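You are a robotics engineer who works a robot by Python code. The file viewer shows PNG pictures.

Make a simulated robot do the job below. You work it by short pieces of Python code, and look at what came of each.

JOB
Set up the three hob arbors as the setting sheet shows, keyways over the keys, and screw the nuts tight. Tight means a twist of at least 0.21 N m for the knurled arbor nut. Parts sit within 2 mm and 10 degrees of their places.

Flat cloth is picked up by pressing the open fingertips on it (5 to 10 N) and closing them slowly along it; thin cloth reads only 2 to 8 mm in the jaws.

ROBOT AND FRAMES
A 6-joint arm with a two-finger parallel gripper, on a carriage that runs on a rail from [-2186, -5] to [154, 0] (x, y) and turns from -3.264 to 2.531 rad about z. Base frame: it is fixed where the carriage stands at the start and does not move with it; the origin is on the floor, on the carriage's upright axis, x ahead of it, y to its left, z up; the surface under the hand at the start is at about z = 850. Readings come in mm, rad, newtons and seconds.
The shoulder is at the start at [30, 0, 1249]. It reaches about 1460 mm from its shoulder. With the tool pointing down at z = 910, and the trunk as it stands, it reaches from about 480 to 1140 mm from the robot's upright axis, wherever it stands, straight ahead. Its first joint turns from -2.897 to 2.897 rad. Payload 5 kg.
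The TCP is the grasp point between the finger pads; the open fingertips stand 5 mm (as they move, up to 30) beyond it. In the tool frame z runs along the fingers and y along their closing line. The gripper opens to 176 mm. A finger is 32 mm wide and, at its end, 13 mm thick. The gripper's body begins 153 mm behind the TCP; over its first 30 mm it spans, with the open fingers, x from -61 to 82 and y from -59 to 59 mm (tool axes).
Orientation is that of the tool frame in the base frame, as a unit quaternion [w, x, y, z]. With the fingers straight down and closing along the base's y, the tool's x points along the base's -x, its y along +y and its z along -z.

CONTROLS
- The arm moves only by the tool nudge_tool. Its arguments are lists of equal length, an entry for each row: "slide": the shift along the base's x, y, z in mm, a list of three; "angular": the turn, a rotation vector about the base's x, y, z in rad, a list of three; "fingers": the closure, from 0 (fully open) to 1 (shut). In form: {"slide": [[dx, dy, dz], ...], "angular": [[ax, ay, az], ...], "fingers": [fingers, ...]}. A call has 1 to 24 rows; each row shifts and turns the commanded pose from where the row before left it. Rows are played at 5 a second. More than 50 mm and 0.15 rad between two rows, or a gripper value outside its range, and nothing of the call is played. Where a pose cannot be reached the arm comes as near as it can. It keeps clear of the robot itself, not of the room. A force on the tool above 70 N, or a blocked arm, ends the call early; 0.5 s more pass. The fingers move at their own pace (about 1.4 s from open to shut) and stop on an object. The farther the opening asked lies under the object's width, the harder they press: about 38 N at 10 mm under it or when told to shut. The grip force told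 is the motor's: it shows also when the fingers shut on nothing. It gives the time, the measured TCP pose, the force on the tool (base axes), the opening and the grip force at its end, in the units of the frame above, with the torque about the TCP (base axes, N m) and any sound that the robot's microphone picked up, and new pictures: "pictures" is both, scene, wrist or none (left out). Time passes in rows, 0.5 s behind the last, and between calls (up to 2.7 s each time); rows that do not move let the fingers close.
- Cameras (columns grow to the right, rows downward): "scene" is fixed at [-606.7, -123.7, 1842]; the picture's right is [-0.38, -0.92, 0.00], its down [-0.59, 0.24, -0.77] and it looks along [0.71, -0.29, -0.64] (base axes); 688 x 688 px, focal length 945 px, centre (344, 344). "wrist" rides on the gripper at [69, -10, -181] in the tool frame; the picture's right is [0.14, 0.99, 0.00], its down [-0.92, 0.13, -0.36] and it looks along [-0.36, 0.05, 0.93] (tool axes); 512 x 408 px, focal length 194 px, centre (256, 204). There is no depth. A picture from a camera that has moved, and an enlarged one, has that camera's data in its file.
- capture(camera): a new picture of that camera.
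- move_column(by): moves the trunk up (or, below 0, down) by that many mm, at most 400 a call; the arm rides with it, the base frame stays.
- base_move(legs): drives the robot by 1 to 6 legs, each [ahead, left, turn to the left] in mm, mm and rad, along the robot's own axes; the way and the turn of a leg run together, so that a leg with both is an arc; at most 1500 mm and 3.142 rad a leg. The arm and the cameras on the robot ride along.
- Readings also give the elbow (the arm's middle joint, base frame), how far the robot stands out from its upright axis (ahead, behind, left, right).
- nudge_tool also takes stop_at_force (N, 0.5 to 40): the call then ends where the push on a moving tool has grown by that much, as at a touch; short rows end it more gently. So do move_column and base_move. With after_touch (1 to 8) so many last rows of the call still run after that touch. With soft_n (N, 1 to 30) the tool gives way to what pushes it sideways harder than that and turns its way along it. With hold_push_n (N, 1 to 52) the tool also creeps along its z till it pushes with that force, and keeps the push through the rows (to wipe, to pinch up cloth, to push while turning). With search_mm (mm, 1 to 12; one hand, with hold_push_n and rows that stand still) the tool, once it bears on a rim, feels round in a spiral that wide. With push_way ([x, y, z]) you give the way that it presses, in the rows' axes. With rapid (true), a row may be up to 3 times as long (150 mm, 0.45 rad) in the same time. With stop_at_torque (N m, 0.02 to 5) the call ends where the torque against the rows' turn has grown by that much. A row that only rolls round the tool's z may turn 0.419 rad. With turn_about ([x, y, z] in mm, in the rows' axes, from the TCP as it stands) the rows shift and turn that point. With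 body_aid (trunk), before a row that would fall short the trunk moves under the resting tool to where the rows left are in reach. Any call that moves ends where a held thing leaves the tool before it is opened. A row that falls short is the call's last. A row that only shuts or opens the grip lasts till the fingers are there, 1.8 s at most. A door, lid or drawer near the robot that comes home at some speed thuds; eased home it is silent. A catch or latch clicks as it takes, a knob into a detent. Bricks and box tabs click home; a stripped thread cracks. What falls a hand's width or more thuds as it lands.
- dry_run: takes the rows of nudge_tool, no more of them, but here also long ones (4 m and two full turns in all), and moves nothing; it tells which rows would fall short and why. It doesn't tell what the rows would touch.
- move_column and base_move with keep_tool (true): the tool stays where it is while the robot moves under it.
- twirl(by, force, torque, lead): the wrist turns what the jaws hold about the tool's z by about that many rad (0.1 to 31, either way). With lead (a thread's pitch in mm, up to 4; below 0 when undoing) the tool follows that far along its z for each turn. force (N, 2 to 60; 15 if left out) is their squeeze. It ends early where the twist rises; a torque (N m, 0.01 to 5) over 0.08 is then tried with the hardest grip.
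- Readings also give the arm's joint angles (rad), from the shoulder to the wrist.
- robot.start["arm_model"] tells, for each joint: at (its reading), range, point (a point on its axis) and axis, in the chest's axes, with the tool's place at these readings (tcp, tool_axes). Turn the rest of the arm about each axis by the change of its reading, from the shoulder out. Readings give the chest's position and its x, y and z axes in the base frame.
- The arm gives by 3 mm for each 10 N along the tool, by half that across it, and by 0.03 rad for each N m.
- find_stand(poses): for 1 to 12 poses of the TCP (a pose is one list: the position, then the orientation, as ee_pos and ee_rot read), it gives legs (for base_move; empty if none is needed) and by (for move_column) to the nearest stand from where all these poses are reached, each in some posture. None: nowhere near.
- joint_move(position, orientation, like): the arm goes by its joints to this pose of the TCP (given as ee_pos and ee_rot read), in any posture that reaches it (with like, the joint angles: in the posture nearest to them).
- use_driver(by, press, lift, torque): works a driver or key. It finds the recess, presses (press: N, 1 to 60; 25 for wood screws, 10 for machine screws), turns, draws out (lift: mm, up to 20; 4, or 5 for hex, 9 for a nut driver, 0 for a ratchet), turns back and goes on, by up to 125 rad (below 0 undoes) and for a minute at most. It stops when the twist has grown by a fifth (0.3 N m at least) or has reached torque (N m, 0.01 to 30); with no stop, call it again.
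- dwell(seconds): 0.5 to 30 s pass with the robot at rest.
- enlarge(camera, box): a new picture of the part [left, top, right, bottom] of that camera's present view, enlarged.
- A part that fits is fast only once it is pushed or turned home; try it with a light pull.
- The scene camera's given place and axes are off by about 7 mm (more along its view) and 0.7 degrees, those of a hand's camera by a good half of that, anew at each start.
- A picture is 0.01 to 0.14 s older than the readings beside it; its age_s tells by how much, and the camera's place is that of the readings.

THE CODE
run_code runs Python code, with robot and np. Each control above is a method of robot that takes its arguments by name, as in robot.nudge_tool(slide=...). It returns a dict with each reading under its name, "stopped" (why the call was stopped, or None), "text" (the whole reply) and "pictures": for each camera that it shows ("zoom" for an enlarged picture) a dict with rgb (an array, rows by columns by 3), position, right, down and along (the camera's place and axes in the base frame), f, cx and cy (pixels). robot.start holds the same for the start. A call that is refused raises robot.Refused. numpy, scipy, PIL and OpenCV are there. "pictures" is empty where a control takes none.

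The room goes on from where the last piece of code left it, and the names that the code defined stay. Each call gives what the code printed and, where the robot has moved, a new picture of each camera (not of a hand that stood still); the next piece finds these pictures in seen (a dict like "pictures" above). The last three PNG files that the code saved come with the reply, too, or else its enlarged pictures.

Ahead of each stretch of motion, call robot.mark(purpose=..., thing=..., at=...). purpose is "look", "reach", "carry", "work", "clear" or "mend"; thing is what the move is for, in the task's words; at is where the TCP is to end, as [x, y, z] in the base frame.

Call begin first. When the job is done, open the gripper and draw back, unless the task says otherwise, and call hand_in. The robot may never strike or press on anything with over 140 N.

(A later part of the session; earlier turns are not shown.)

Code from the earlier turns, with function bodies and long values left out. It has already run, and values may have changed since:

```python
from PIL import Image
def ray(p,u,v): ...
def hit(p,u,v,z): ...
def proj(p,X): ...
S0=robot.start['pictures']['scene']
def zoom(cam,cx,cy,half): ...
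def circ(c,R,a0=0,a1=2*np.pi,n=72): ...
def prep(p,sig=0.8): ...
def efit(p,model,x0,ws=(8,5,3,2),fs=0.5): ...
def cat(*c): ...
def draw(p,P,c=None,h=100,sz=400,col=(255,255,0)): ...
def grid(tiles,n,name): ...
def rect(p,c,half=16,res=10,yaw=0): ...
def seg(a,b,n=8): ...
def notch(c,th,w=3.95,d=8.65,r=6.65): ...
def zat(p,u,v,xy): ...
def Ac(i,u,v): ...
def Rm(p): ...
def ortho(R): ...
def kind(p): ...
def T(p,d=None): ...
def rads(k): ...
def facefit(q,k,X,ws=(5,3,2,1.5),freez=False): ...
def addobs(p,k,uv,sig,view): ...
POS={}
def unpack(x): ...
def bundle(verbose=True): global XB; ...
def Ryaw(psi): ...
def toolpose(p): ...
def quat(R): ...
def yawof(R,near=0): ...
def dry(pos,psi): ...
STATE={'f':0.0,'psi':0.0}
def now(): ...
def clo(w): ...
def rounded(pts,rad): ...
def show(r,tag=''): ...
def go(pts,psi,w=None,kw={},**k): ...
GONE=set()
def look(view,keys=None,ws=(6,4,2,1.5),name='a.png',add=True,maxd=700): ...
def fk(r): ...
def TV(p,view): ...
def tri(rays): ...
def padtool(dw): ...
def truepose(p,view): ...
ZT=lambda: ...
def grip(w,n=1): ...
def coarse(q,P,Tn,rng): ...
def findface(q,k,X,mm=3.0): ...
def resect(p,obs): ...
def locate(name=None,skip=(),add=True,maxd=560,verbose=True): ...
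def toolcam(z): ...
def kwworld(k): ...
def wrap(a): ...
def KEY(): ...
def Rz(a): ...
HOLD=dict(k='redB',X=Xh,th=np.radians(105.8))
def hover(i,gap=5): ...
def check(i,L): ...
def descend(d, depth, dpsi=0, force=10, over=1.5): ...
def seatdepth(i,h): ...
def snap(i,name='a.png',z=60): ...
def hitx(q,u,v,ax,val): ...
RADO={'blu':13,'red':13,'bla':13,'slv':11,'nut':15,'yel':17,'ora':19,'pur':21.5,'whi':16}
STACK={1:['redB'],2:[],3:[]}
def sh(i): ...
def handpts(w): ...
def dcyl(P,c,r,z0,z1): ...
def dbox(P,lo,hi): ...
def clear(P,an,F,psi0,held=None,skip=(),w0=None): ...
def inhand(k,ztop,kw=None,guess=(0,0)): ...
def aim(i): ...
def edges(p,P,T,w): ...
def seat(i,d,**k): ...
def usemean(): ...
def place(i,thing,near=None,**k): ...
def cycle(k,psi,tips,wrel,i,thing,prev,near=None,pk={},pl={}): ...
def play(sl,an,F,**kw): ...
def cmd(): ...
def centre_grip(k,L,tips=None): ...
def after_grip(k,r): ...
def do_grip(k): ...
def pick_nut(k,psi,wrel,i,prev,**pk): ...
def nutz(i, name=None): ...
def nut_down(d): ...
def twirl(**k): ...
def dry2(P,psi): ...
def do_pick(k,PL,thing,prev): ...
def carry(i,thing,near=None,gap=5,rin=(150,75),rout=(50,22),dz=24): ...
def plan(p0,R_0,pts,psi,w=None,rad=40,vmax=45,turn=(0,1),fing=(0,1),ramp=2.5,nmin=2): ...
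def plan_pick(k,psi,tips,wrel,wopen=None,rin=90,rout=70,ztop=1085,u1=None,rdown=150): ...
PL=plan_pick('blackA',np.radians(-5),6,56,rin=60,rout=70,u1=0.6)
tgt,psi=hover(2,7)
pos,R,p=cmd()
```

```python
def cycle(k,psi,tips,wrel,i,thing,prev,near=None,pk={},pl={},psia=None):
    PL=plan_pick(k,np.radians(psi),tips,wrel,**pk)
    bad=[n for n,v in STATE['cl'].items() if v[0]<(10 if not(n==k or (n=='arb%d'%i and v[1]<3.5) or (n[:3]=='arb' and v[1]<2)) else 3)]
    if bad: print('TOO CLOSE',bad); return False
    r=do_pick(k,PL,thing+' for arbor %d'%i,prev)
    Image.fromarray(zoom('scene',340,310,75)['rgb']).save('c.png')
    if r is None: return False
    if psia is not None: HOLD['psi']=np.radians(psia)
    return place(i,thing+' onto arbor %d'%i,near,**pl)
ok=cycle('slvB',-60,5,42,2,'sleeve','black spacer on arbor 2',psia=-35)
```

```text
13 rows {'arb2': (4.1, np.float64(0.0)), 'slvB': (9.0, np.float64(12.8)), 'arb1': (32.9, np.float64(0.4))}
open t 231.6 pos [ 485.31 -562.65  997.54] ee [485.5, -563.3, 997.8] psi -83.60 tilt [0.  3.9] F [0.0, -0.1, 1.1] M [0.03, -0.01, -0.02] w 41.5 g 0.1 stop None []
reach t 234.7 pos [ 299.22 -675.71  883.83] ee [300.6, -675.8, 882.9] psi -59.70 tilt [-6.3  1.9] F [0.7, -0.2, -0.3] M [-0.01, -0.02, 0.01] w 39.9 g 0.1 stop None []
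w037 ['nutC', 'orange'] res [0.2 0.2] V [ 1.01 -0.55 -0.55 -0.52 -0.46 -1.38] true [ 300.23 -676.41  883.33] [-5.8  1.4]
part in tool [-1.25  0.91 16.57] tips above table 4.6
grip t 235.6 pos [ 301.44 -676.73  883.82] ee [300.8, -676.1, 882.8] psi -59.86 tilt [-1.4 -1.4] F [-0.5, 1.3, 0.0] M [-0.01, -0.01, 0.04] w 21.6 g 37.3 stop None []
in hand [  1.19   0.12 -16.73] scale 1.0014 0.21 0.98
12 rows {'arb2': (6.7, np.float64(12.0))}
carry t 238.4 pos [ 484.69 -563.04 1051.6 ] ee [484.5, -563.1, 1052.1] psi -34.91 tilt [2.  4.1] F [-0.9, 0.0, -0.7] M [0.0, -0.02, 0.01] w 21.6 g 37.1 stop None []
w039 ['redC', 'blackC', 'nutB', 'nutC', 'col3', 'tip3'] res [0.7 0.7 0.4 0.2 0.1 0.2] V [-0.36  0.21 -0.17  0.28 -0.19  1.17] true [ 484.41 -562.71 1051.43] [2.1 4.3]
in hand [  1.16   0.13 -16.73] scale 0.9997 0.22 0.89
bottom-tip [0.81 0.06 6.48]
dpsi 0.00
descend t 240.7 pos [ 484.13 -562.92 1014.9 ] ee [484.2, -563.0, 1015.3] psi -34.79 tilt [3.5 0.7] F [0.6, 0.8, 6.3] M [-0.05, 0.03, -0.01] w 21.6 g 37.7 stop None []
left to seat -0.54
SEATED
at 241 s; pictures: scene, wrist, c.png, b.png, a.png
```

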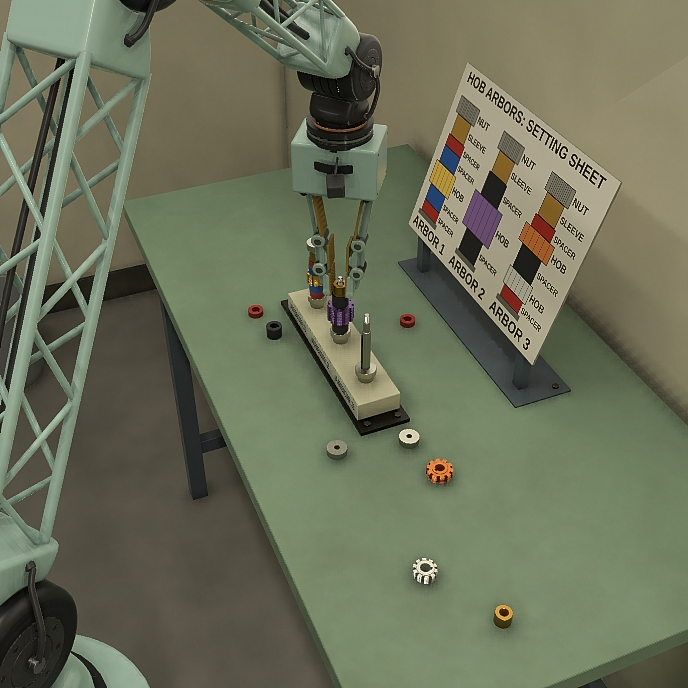

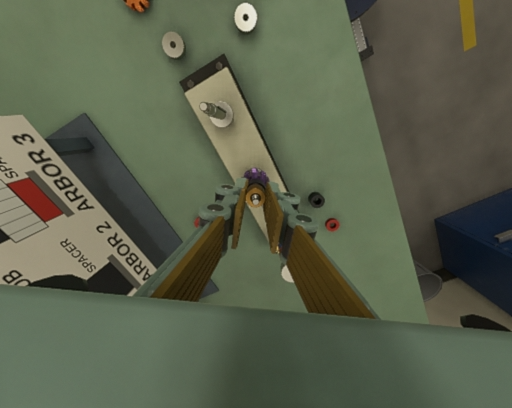

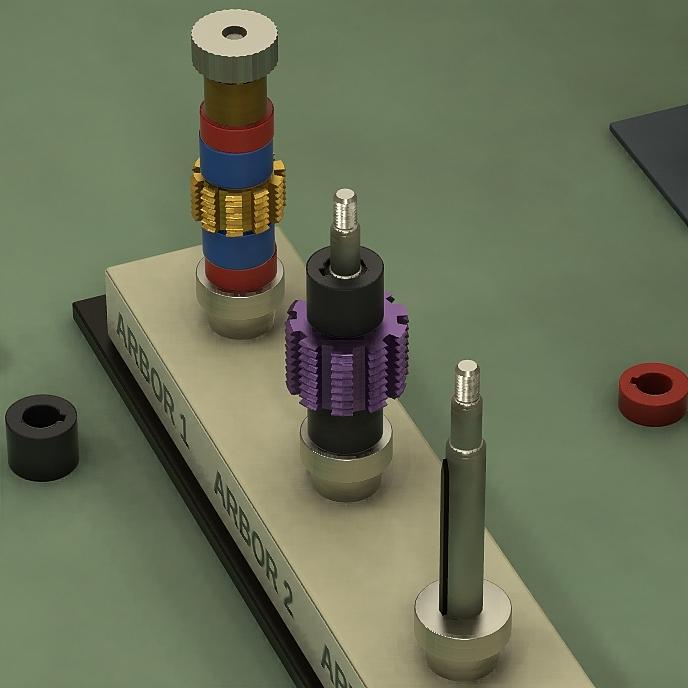

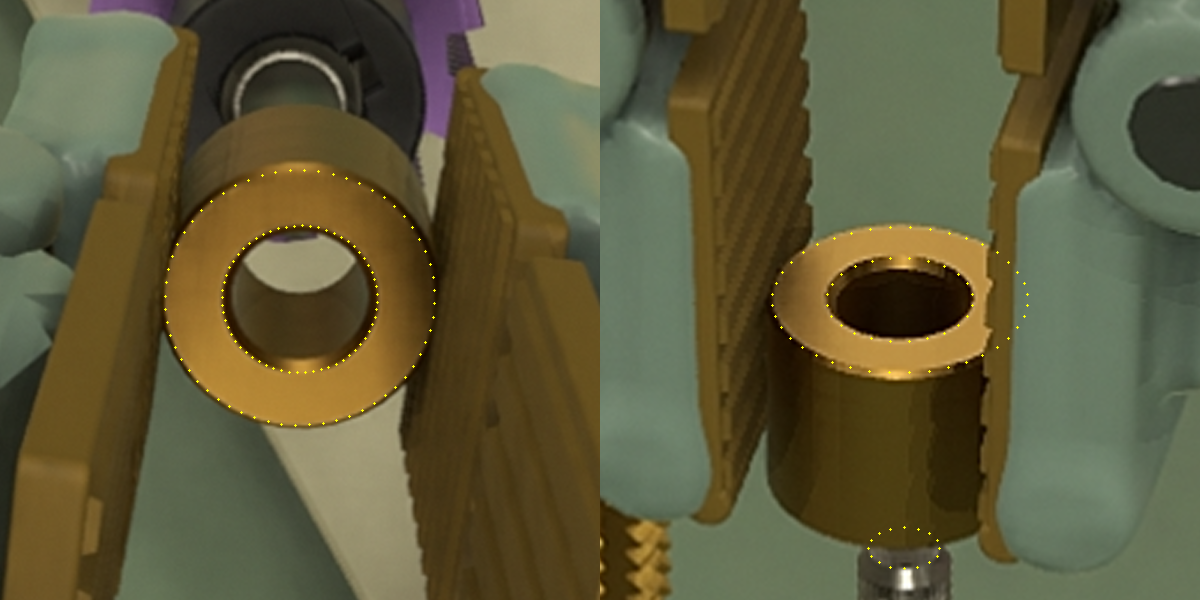

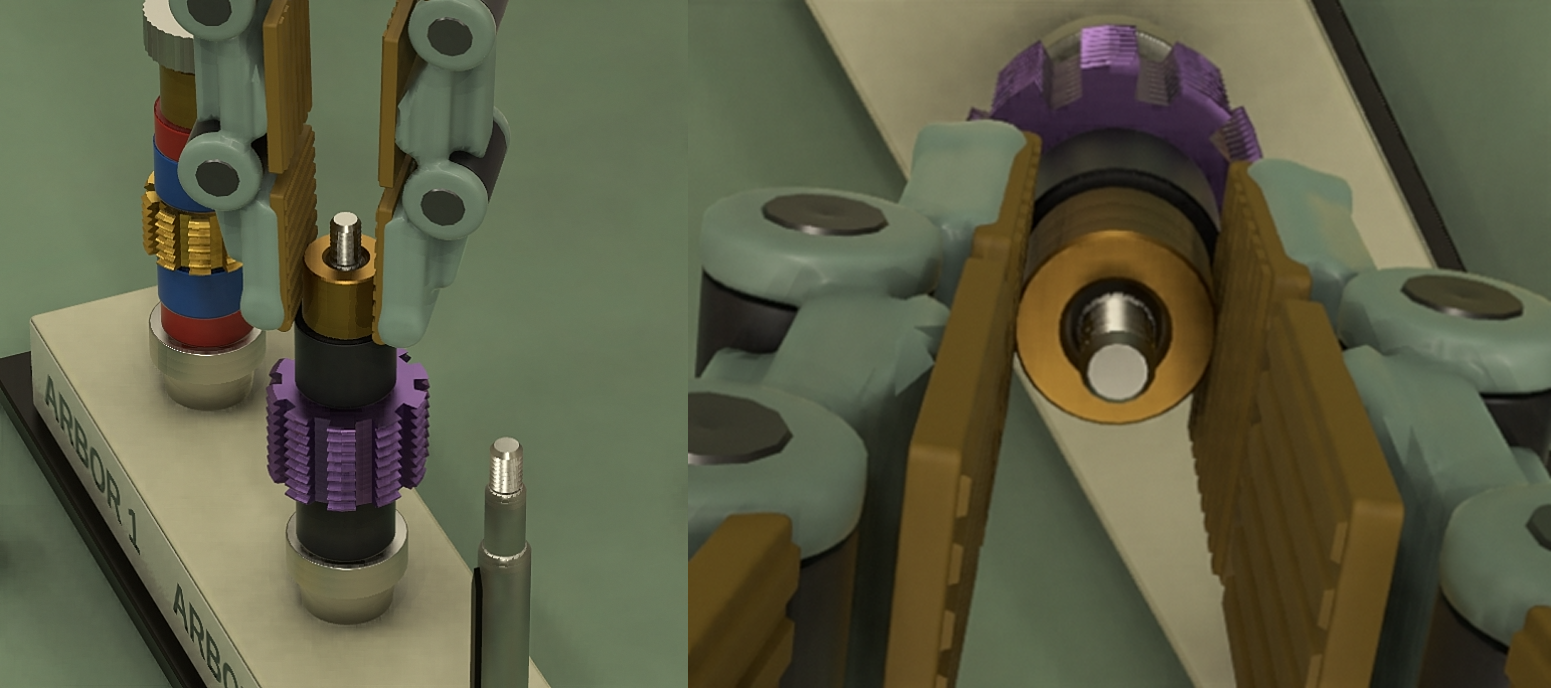

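```python
PL=plan_pick('nutC',np.radians(-10),3.5,38,rin=50,rout=60)
assert all(v[0]>10 for n,v in STATE['cl'].items() if n not in('nutC','arb2'))
r=pick_nut('nutC',-10,38,2,'sleeve on arbor 2',rin=50,rout=60)
HOLD['psi']=np.radians(-5)
d=carry(2,'nut onto arbor 2',gap=6,rin=(120,50))
if d is not None and np.hypot(*d[:2])<3.5 and d[2]>2:
    r=nut_down(d); dn,L=nutz(2,'a.png')
```

```text
13 rows {'arb2': (6.3, np.float64(0.0)), 'nutC': (9.0, np.float64(13.0)), 'block': (15.3, np.float64(13.0)), 'orange': (34.8, np.float64(11.8))}
13 rows {'arb2': (6.3, np.float64(0.0)), 'nutC': (9.0, np.float64(13.0)), 'block': (15.3, np.float64(13.0)), 'orange': (34.8, np.float64(11.8))}
open t 241.7 pos [ 482.98 -562.25 1016.48] ee [484.2, -563.0, 1015.3] psi -35.01 tilt [2.7 3. ] F [-0.1, 0.5, -0.5] M [0.02, 0.02, -0.01] w 37.7 g 0.0 stop None []
reach t 244.9 pos [ 271.47 -582.74  881.17] ee [273.6, -583.4, 882.1] psi -10.09 tilt [ 6.5 -4.6] F [-0.5, 0.1, 0.1] M [-0.02, 0.0, -0.01] w 47.8 g 0.1 stop None []
w040 ['nutB', 'orange'] res [0.1 0.2] V [ 0.47 -0.4   0.94 -0.07 -0.55  0.97] true [ 272.04 -583.08  882.15] [ 7.1 -4.6]
in hand [ -0.78  -0.43 -19.4 ] scale 0.9957 0.19 0.84
tips 3.395737443009125 [ -0.77473568  -0.34169913 -19.39154918]
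grip t 246.1 pos [ 270.45 -583.65  882.22] ee [271.3, -584.3, 882.5] psi -10.05 tilt [ 5.9 -4.4] F [0.3, 0.3, -0.9] M [-0.02, 0.0, 0.02] w 29.6 g 37.6 stop None []
in hand [  0.37   0.17 -19.34] scale 0.9944 0.18 0.82
12 rows {'arb2': (5.7, np.float64(12.0)), 'block': (17.3, np.float64(0.0)), 'arb3': (29.7, np.float64(8.4)), 'orange': (34.2, np.float64(0.0))}
carry t 248.9 pos [ 484.88 -561.73 1050.53] ee [484.0, -561.6, 1050.3] psi -4.95 tilt [3.2 2.4] F [0.1, -0.8, -0.6] M [0.0, -0.03, -0.01] w 29.6 g 37.4 stop None []
w042 ['redD', 'col3', 'tip3'] res [0.1 0.3 0.1] V [-0.54 -0.12 -0.35  0.46  3.04 -0.34] true [ 483.8  -561.79 1049.97] [0.2 2.9]
in hand [  0.35   0.19 -19.34] scale 1.001 0.02 0.83
bottom-tip [-0.53  1.65  6.41]
dpsi 0.00
down t 251.3 pos [ 483.97 -563.32 1036.81] ee [484.2, -564.0, 1037.8] psi -5.04 tilt [1.4 2.5] F [-0.3, -0.3, 0.6] M [0.03, 0.01, 0.01] w 29.6 g 38.1 stop stopped in row 10: the force on the tool changed by as much as was asked; the commanded pose now lies on the row's line, as far along as the tool got []
nut top - tip (wrist, held height) [-0.05 -0.03  7.44] scale 0.999 tcp-tip [-0.21 -0.24 26.78] tilt [1.6 2.8]
at 251 s; pictures: scene, wrist, b.png, a.png
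```

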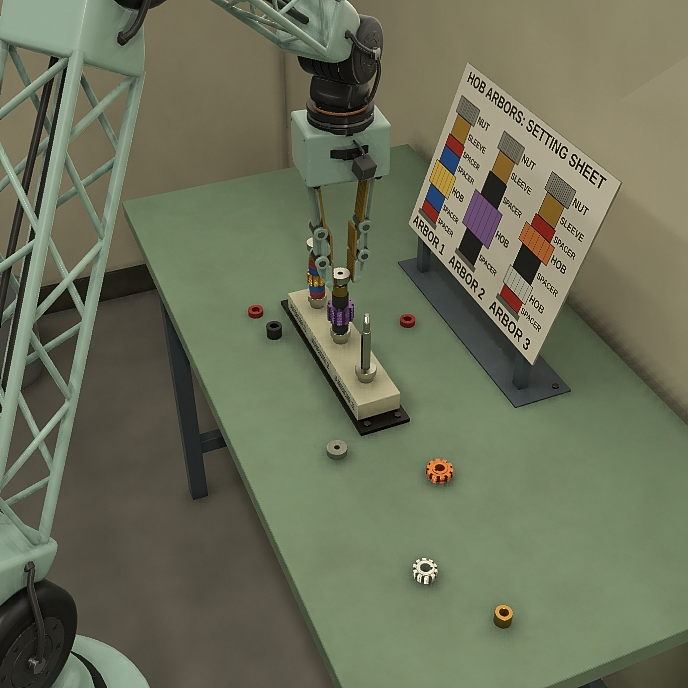

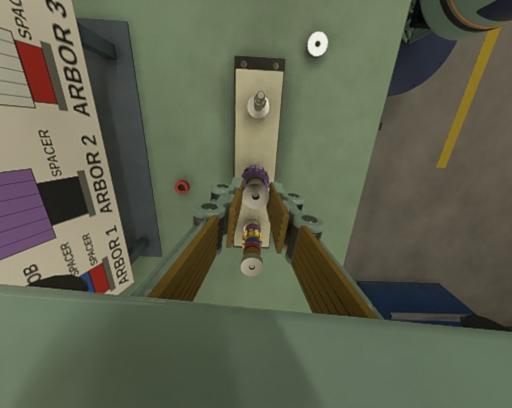

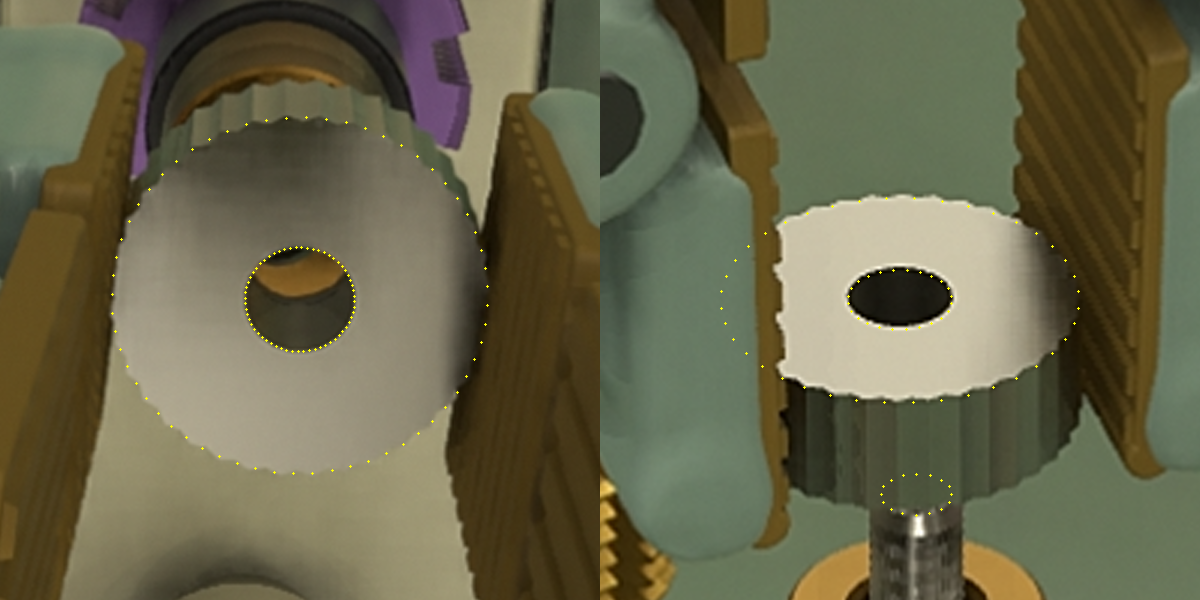

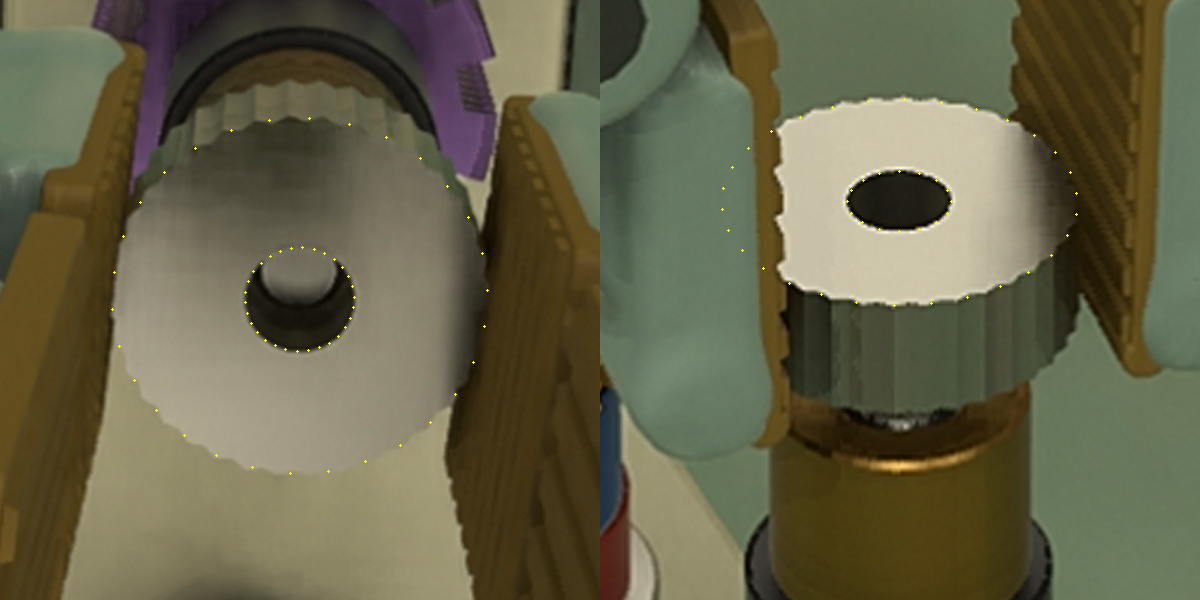

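```python
robot.mark(purpose='work',thing='nut on arbor 2',at=[485,-563,1032])
r=twirl(by=31,force=15,torque=0.32,lead=1.25)
def ringz(i,k,z0):
    tip=POS['tip%d'%i]; zs=zoom('scene',*proj(T(S0),tip),57); q=T(zs)
    X,sc,e,o,P=findface(q,k,tip+[0,0,z0],2.5); uv=proj(q,X); z=zat(q,*uv,tip)
    print('nut top over tip %.2f'%(z-tip[2]),round(sc,3),round(e,2),round(o,2)); return draw(q,P[::2],c=uv+[0,40],h=100,sz=600)
Image.fromarray(np.hstack([ringz(2,'nutC',2.3),ringz(1,'nutA',2.3)])).save('a.png')
```

```text
clock: 318.5
ee_pos: [485.1, -562.9, 1032.7]
ee_rot: [0.003, 0.991, -0.136, -0.003]
ft_force: [1.0, -0.9, 0.3]
mean force: [0.14, 0.25, -0.19]
moment: [0.07, 0.01, 0.0]
gripper_width: 44.5
finger_force: 0.0
joint angles: [0.888, 0.449, 0.0, 1.772, -0.012, 0.923, 2.536]
elbow: [236.9, -252.7, 1615.2]
trunk travel left (down, up): [-15.0, 335.0]
robot x, y, heading: [0.2, -1.3, -0.002]
stands out: [573.0, 2416.0, 324.0, 633.0]
chest position: [-0.4, -0.4, 1049.9]
chest axes: [[1.0, 0.0, 0.0], [0.0, 1.0, 0.0], [0.0, 0.0, 1.0]]
fingers rolled: 22.166
strokes: 8
twirl t 318.5 pos [ 484.31 -563.19 1033.09] ee [485.1, -562.9, 1032.7] psi -195.85 tilt [-7.6 -4.2] F [1.0, -0.9, 0.3] M [0.07, 0.01, 0.0] w 44.5 g 0.0 stop None []
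nut top over tip 3.08 1.002 0.24 1.0
nut top over tip 1.24 0.971 0.36 0.33
at 319 s; pictures: scene, wrist, a.png
```

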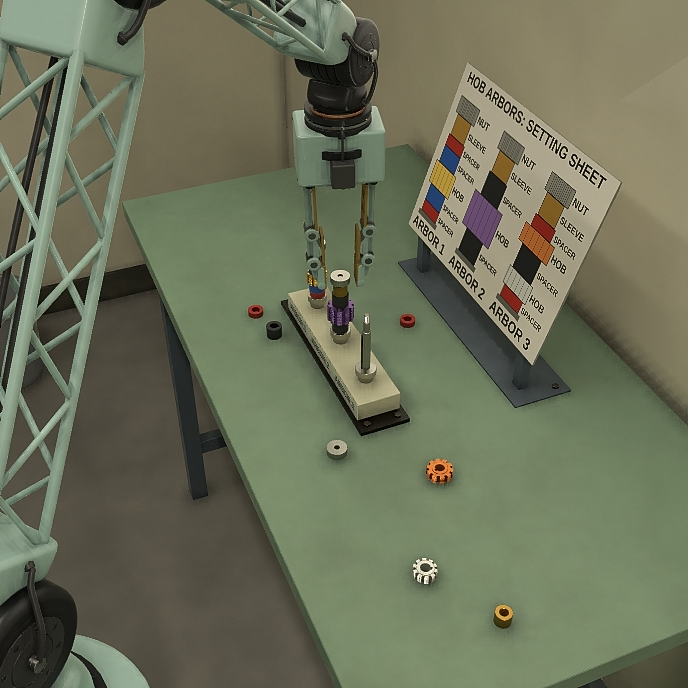

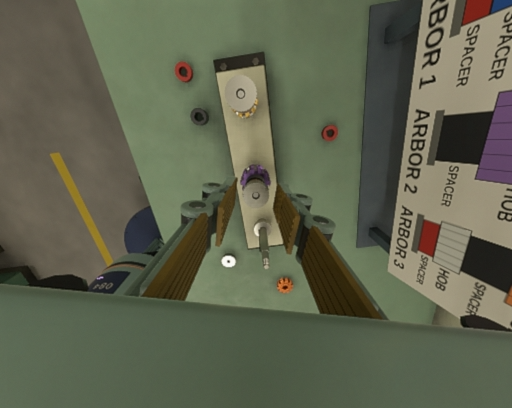

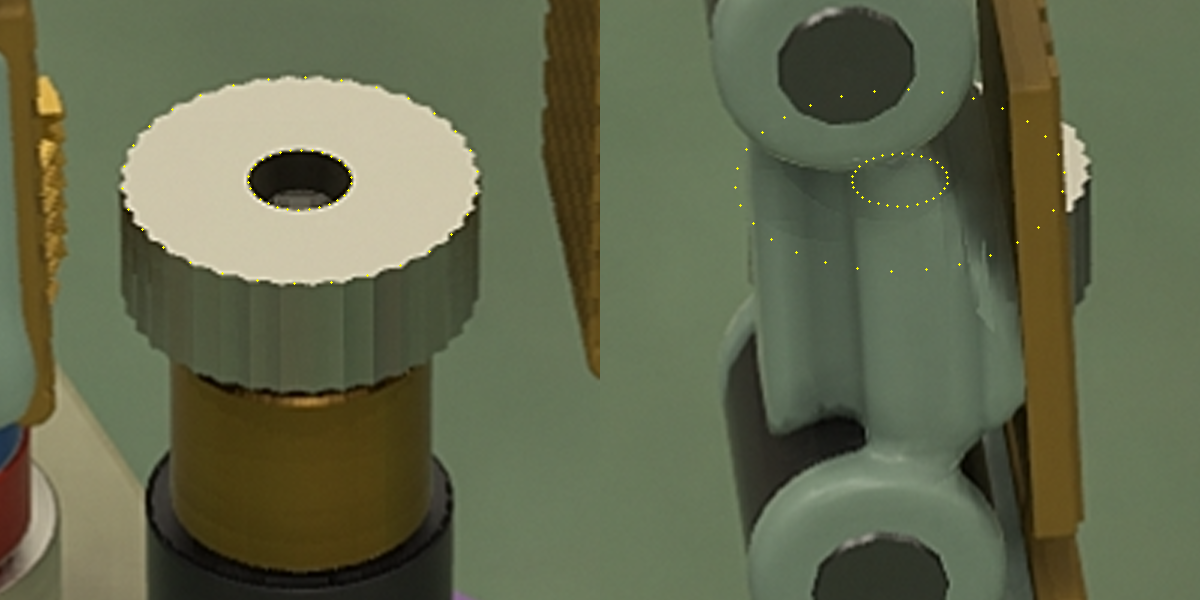

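```python
r=twirl(by=9,force=15,torque=0.32,lead=1.25)
Image.fromarray(np.hstack([ringz(2,'nutC',2.3),ringz(1,'nutA',2.3)])).save('a.png')
```

```text
clock: 347.1
ee_pos: [484.7, -563.0, 1031.6]
ee_rot: [0.001, 0.262, 0.965, -0.002]
ft_force: [0.2, 0.2, 0.0]
mean force: [0.05, 0.21, -0.16]
moment: [0.03, -0.01, 0.0]
gripper_width: 44.5
finger_force: 0.1
joint angles: [0.89, 0.449, 0.0, 1.777, -0.002, 0.913, -0.36]
elbow: [233.1, -249.4, 1610.3]
trunk travel left (down, up): [-15.0, 335.0]
robot x, y, heading: [0.2, -1.3, -0.002]
stands out: [554.0, 2416.0, 324.0, 634.0]
chest position: [-0.4, -0.4, 1049.9]
chest axes: [[1.0, 0.0, 0.0], [0.0, 1.0, 0.0], [0.0, 0.0, 1.0]]
fingers rolled: 3.229
strokes: 4
stopped: the twist at the wrist rose to the torque asked for
twirl t 347.1 pos [ 485.   -563.37 1031.87] ee [484.7, -563.0, 1031.6] psi -30.46 tilt [ 1.8 -5.6] F [0.2, 0.2, 0.0] M [0.03, -0.01, 0.0] w 44.5 g 0.1 stop the twist at the wrist rose to the torque asked for []
nut top over tip 2.44 1.001 0.01 1.0
nut top over tip 0.70 1.006 0.38 0.3
at 347 s; pictures: scene, wrist, a.png
```

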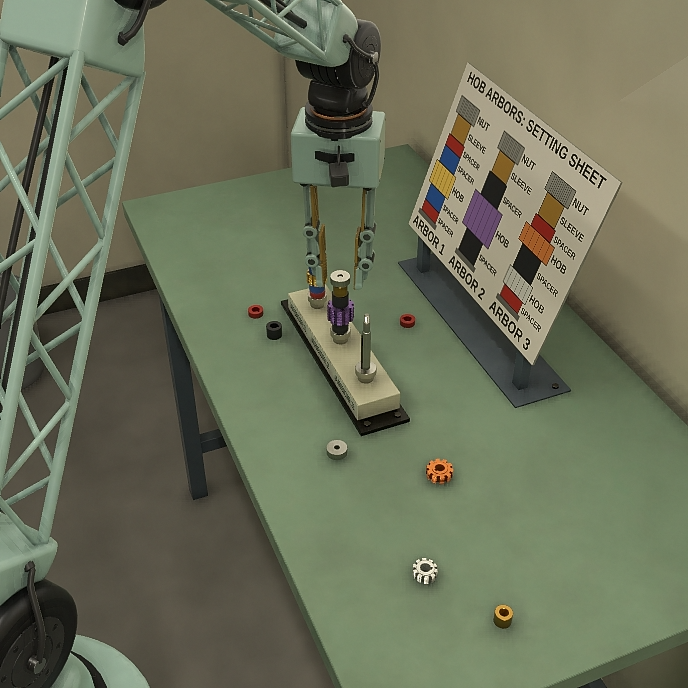

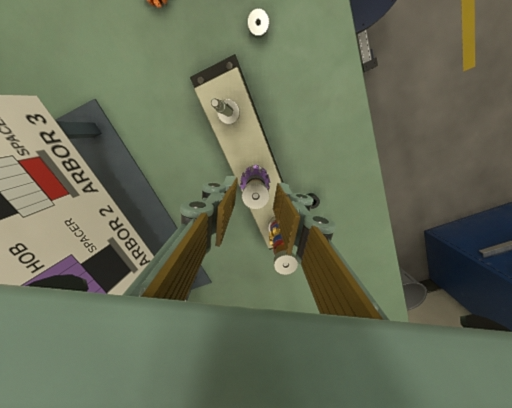

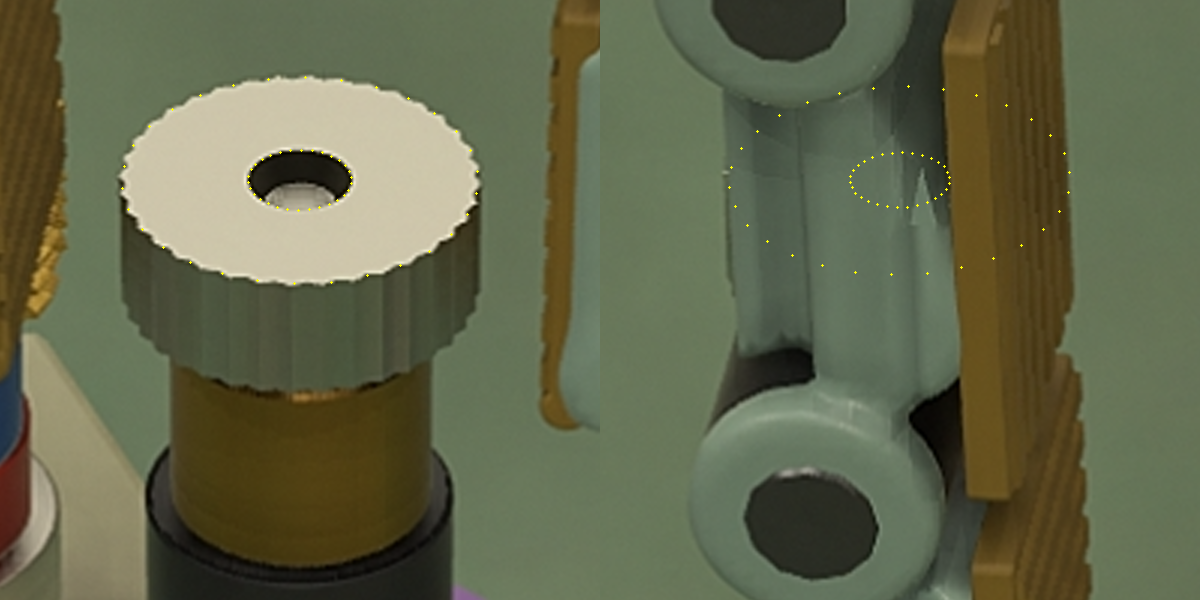

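```python
STACK[2].append('nutC'); GONE.update(['tip2'])
POS['nutT1']=POS['tip1']+[0,0,2.4]; POS['nutT2']=POS['tip2']+[0,0,2.42]
ok=cycle('redC',75,3.0,44.5,3,'red spacer','',near=-42,pk=dict(rin=40,rout=50),pl=dict(rin=(110,50)))
```

```text
16 rows {'arb2': (7.2, np.float64(0.0)), 'redC': (9.0, np.float64(16.0)), 'blackC': (15.9, np.float64(14.4)), 'arb1': (22.9, np.float64(16.0)), 'block': (27.6, np.float64(16.0))}
reach t 350.7 pos [ 650.37 -473.35  879.64] ee [650.4, -475.2, 879.9] psi 74.81 tilt [-0.6 -3.7] F [0.4, -0.6, 0.3] M [0.01, 0.05, 0.03] w 44.0 g 0.1 stop None []
w044 ['blackC'] res [0.] V [ 0.18  0.22  0.01  0.17 -0.14 -0.09] true [ 650.58 -473.09  879.67] [-0.5 -3.5]
part in tool [ 1.17  0.18 20.92] tips above table 0.9
grip t 351.4 pos [ 650.14 -473.77  879.8 ] ee [650.2, -475.6, 880.0] psi 74.80 tilt [ 0.3 -4.3] F [-0.9, 0.2, 0.2] M [0.01, 0.01, 0.01] w 26.0 g 37.1 stop None []
keyway in hand 130.4 (expected 132.4) score 30.2 / 6.4
in hand [ -0.57   0.15 -21.07] scale 1.0131 0.25 0.7
20 rows {'arb3': (6.7, np.float64(20.0)), 'blackC': (19.2, np.float64(0.0)), 'arb1': (21.0, np.float64(0.0)), 'block': (27.3, np.float64(0.0)), 'arb2': (28.9, np.float64(14.6))}
carry t 355.9 pos [ 385.59 -562.88 1049.72] ee [384.6, -564.8, 1050.6] psi -41.20 tilt [ 1.3 -1. ] F [-0.3, 0.4, 1.0] M [-0.05, 0.01, 0.0] w 26.0 g 37.7 stop None []
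w046 ['redD', 'blackC', 'orange', 'col3'] res [0.6 0.4 0.1 0.5] V [-0.2  -1.32  0.51  0.38  0.46 -0.59] true [ 385.29 -564.17 1050.18] [ 0.9 -0.6]
keyway in hand 132.4 (expected 131.4) score 39.7 / 8.7
in hand [ -0.6    0.14 -21.07] scale 1.0119 0.22 0.79
bottom-tip [ 0.21 -0.2   8.9 ]
dpsi -0.02
descend t 361.6 pos [ 385.91 -563.03  942.62] ee [385.9, -564.5, 941.3] psi -41.28 tilt [4.  0.3] F [-0.2, 0.2, 0.6] M [0.01, 0.02, 0.03] w 26.0 g 37.3 stop stopped in row 16: the force on the tool changed by as much as was asked; the commanded pose now lies on the row's line, as far along as the tool got []
left to seat 1.49
NOT SEATED
at 362 s; pictures: scene, wrist, c.png, b.png, a.png
```

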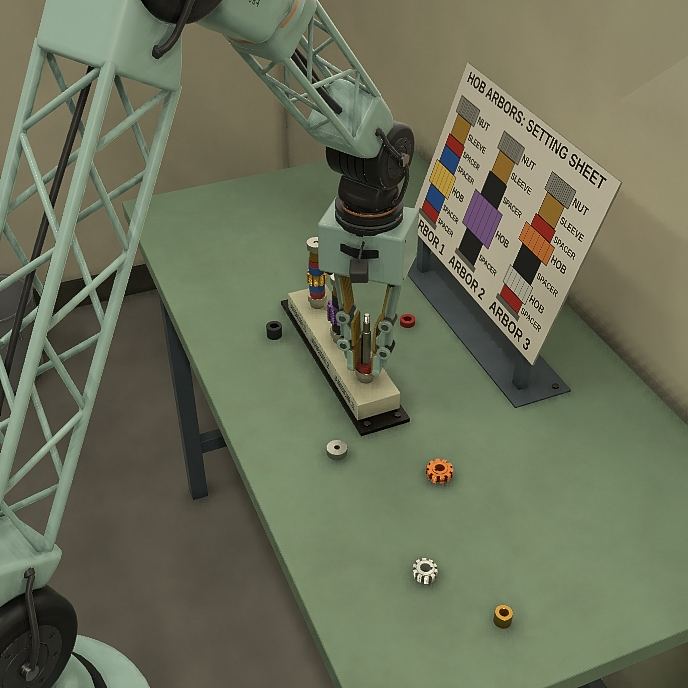

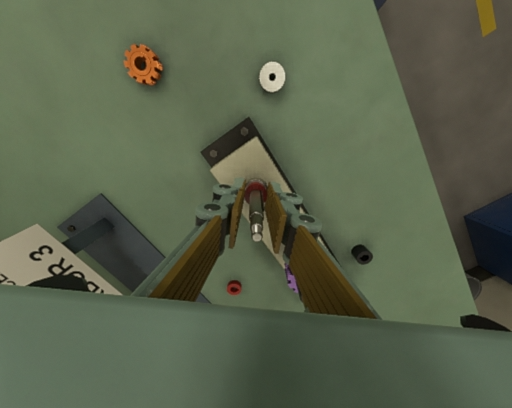

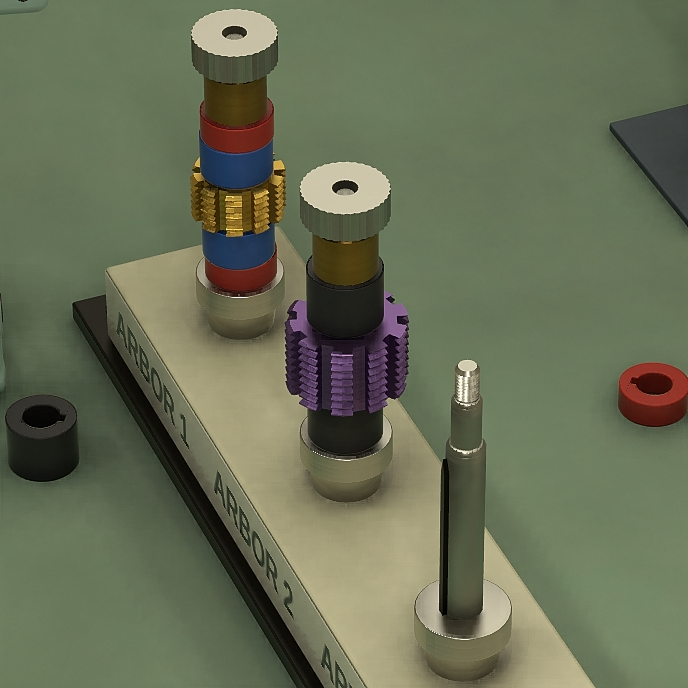

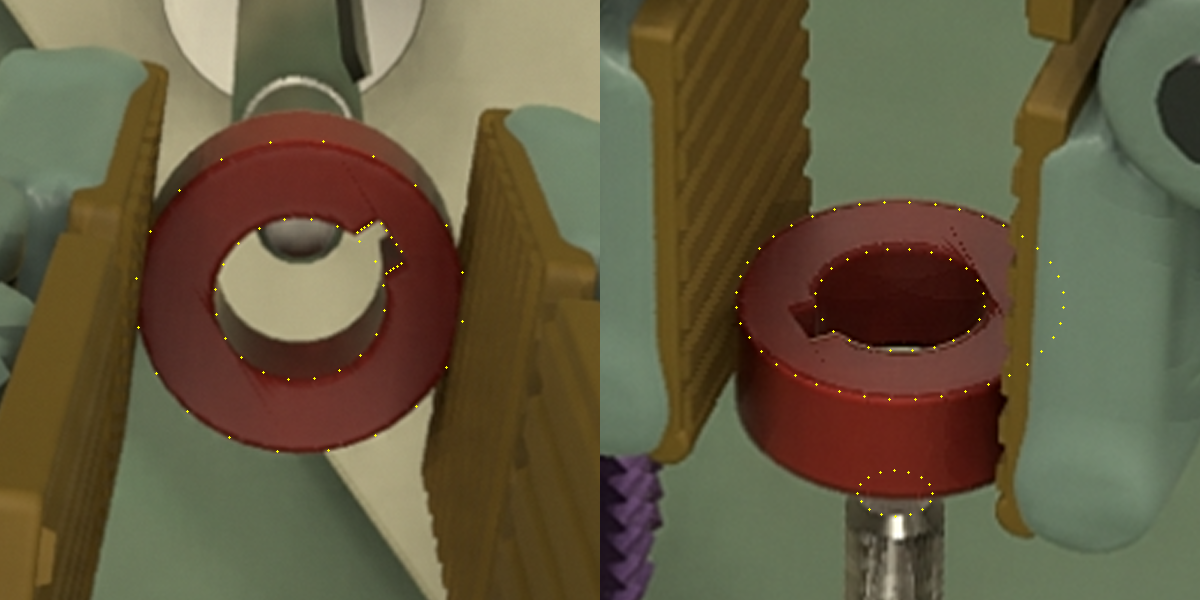

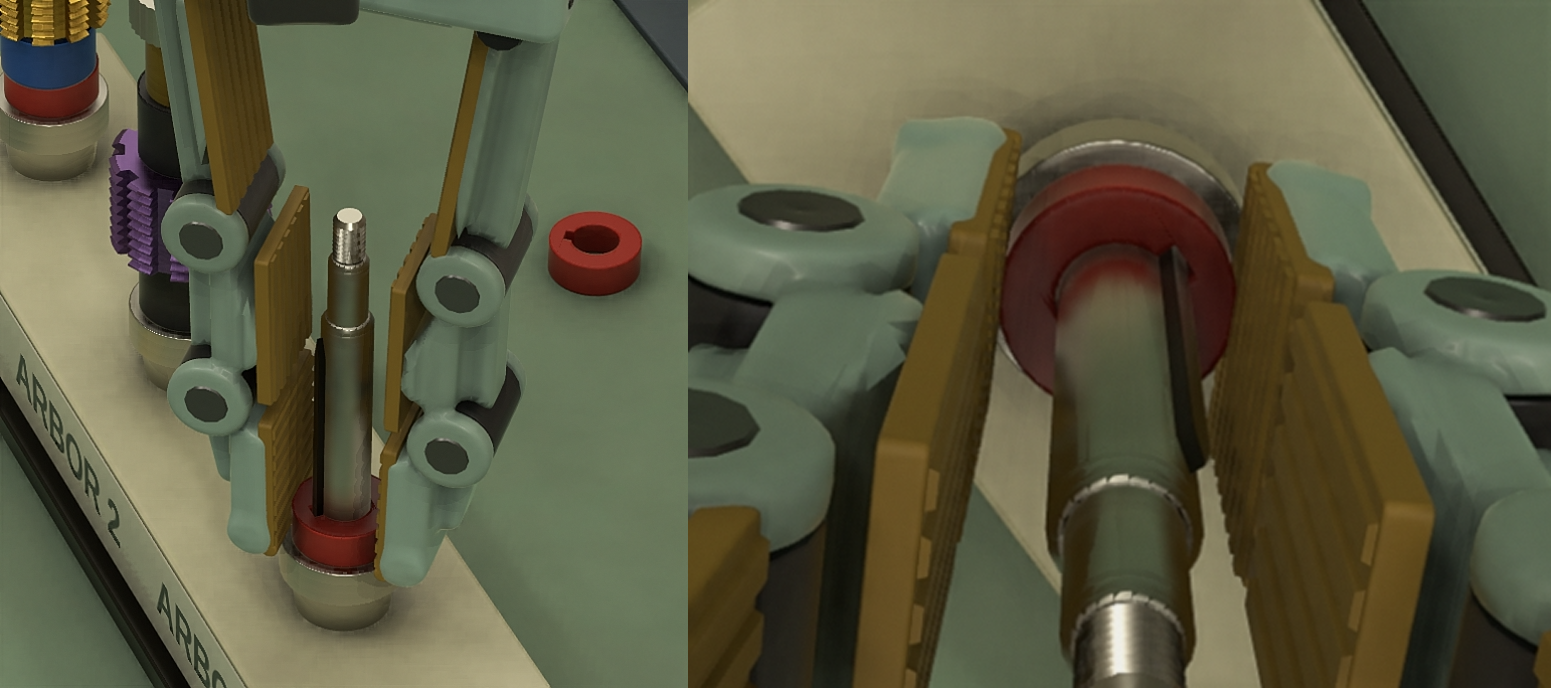

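```python
def topz(i,k,h):
    c=POS['col%d'%i]; zs=zoom('scene',*proj(T(S0),c+[0,0,h]),57); q=T(zs); az=np.arctan2(q['position'][1]-c[1],q['position'][0]-c[0]); R_=rads(k)[0]
    def model(x): return circ([c[0],c[1],c[2]+x[0]],R_,az-0.9,az+0.9,30)
    x,e,o=efit(q,model,[h],ws=(5,3,2)); return x[0],e,o
h=topz(3,'redC',10); print(h)
if abs(h[0]-10)<1:
    STACK[3].append('redC')
    ok=cycle('white',46.7,4,42,3,'white hob','red spacer on arbor 3',near=-102,pk=dict(wopen=50))
```

```text
(np.float64(9.948675524973805), np.float64(0.18253508650665906), np.float64(0.7))
17 rows {'arb3': (4.6, np.float64(0.0)), 'white': (9.0, np.float64(17.0)), 'block': (25.1, np.float64(0.0)), 'arb2': (33.0, np.float64(0.0))}
open t 362.4 pos [ 385.86 -562.97  942.54] ee [385.9, -564.5, 941.3] psi -41.28 tilt [4.2 0. ] F [-0.1, 0.7, 0.0] M [0.01, 0.01, 0.0] w 41.8 g 0.1 stop None []
reach t 366.3 pos [  49.92 -499.27  883.54] ee [50.6, -501.2, 883.3] psi 46.99 tilt [1.1 1.6] F [-0.1, 0.3, -0.3] M [-0.1, -0.01, 0.02] w 49.7 g 0.1 stop None []
w047 ['slvC', 'orange'] res [0. 0.] V [ 0.63 -0.87  0.05 -0.57 -0.6  -0.05] true [  50.66 -500.24  883.58] [1.7 1.1]
part in tool [-0.17 -2.36 19.83] tips above table 4.8
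grip t 367.0 pos [  51.26 -500.84  884.2 ] ee [52.0, -501.1, 884.5] psi 46.99 tilt [0.8 1.2] F [-0.6, 0.8, 0.7] M [0.01, 0.01, 0.0] w 31.2 g 37.3 stop None []
keyway in hand -168.1 (expected -168.3) score 84.9 / 7.2
in hand [  0.97   0.18 -20.39] scale 0.9976 0.29 0.79
24 rows {'arb3': (6.7, np.float64(24.0))}
carry t 372.1 pos [ 385.86 -562.91 1051.15] ee [385.3, -563.6, 1052.2] psi -101.33 tilt [-4.6  4. ] F [0.3, -0.3, -1.9] M [0.0, 0.05, 0.01] w 31.0 g 35.6 stop None []
w049 ['blackC', 'nutB', 'orange', 'col3', 'nutT1', 'nutT2'] res [0.4 0.4 0.3 0.1 0.2 0.4] V [-1.44 -0.42  0.36  0.37 -1.76 -0.59] true [ 384.69 -563.25 1051.48] [-2.8  4.3]
keyway in hand -172.2 (expected -168.2) score 26.9 / 4.0
in hand [  1.1    0.26 -20.39] scale 0.9949 0.23 0.52
bottom-tip [-0.11 -0.74  5.87]
dpsi -0.27
descend t 376.9 pos [ 384.79 -564.55  955.98] ee [384.9, -562.8, 957.4] psi -101.73 tilt [-3.4 -0.9] F [-1.6, -0.6, 1.9] M [-0.02, 0.03, 0.05] w 31.0 g 35.8 stop None []
left to seat 0.38
SEATED
at 377 s; pictures: scene, wrist, c.png, b.png, a.png
```

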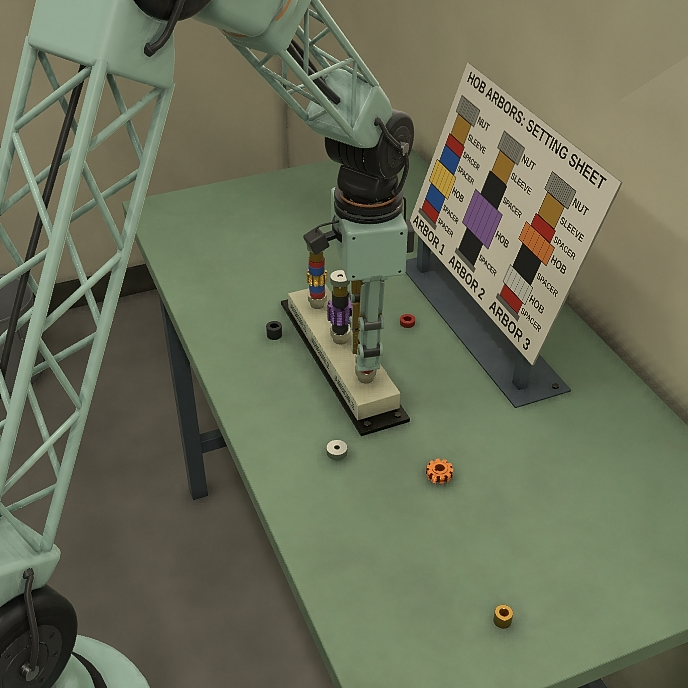

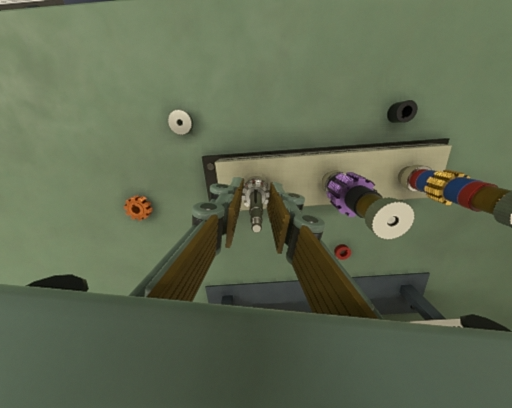

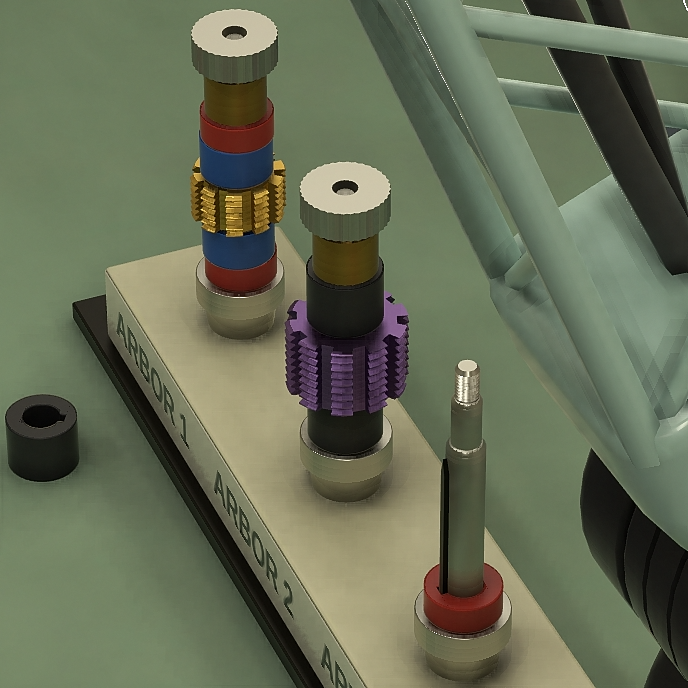

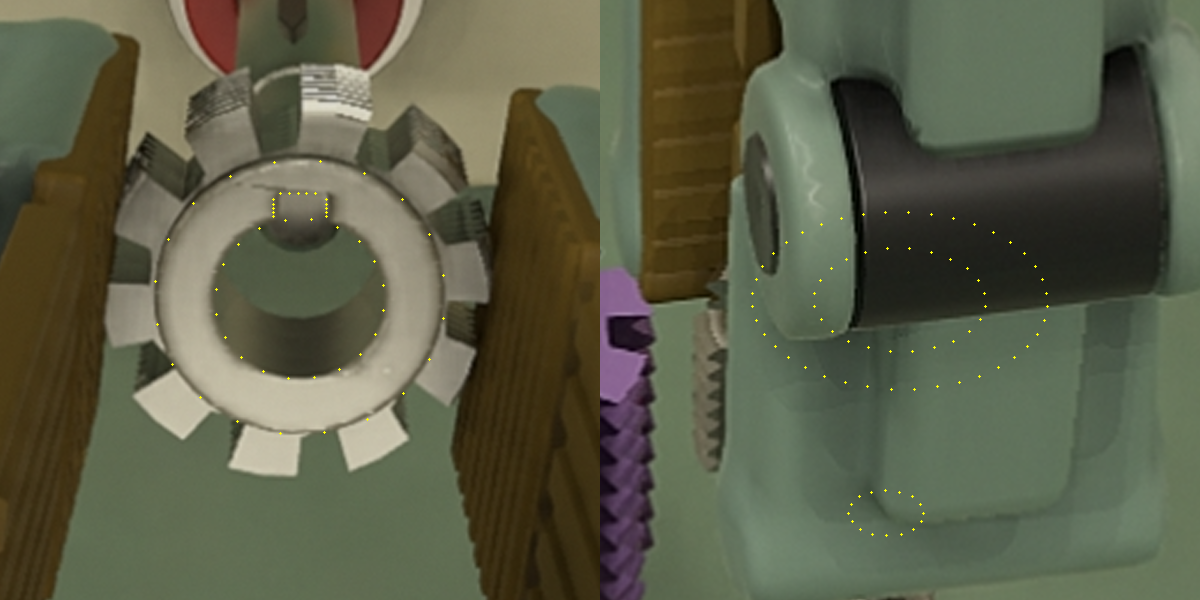

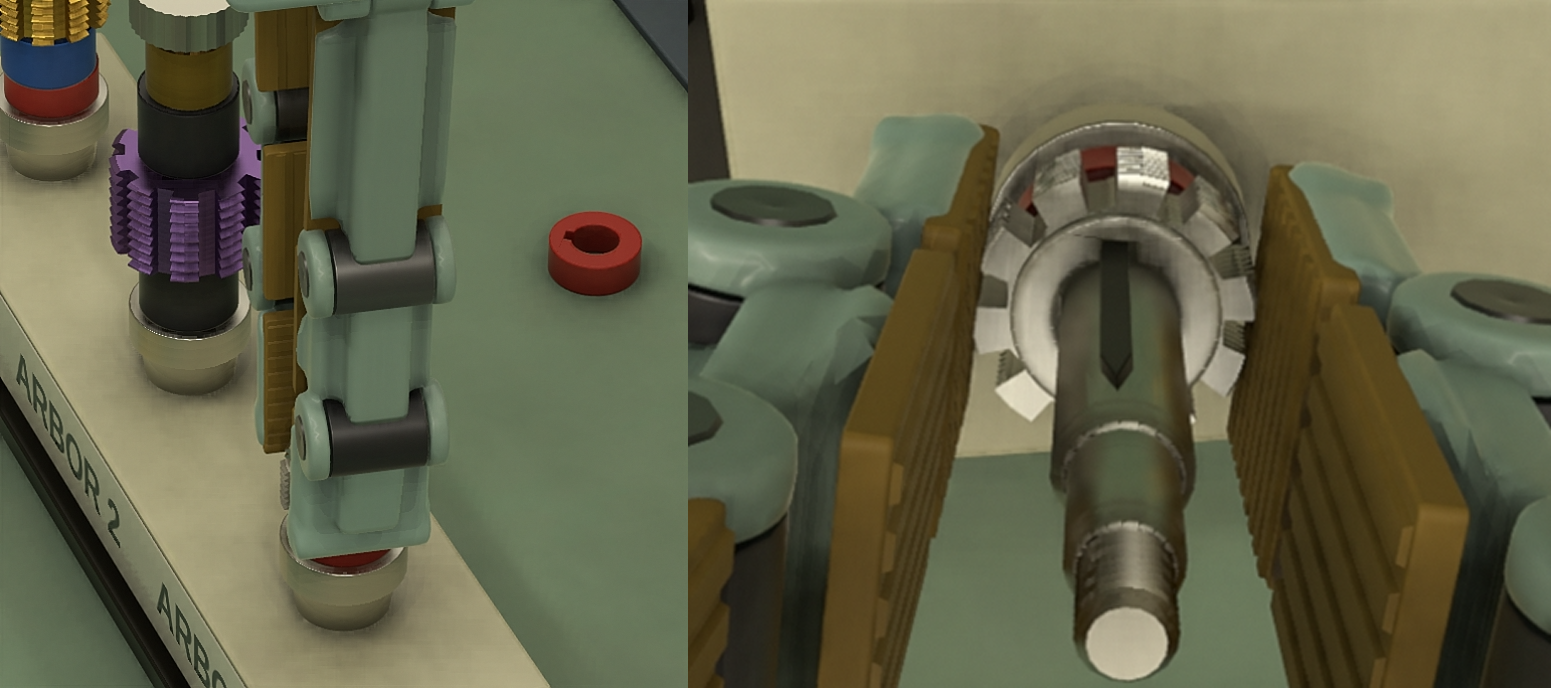

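```python
for psi in(-66,-72,-78):
    PL=plan_pick('blackC',np.radians(psi),8,47,wopen=42,rin=30,rout=60,rdown=60)
pos,R,p=now(); X=POS['blackC']; t=POS['tip3']
print(robot.dry_run(slide=[[0,0,1085-pos[2]],[X[0]-pos[0],X[1]-pos[1],0],[0,0,-198],[0,0,190],[t[0]-X[0],t[1]-X[1],0],[0,0,-105]],angular=[[0,0,0],[0,0,np.radians(-74)-STATE['psi']],[0,0,0],[0,0,np.radians(-75)],[0,0,np.radians(-76)],[0,0,0]],fingers=[0.8]*6)['text'])
```

```text
14 rows {'block': (6.7, np.float64(14.0)), 'arb3': (7.5, np.float64(1.0)), 'blackC': (8.0, np.float64(14.0)), 'arb2': (23.5, np.float64(0.0)), 'arb1': (27.2, np.float64(14.0))}
14 rows {'arb3': (7.5, np.float64(1.0)), 'blackC': (8.0, np.float64(13.8)), 'block': (9.4, np.float64(14.0)), 'arb2': (23.5, np.float64(0.0)), 'arb1': (27.2, np.float64(14.0))}
14 rows {'arb3': (7.5, np.float64(1.0)), 'blackC': (8.0, np.float64(13.8)), 'block': (13.1, np.float64(14.0)), 'arb2': (23.5, np.float64(0.0)), 'arb1': (27.3, np.float64(14.0))}
every row is in reach
at 377 s; pictures: scene, wrist
```

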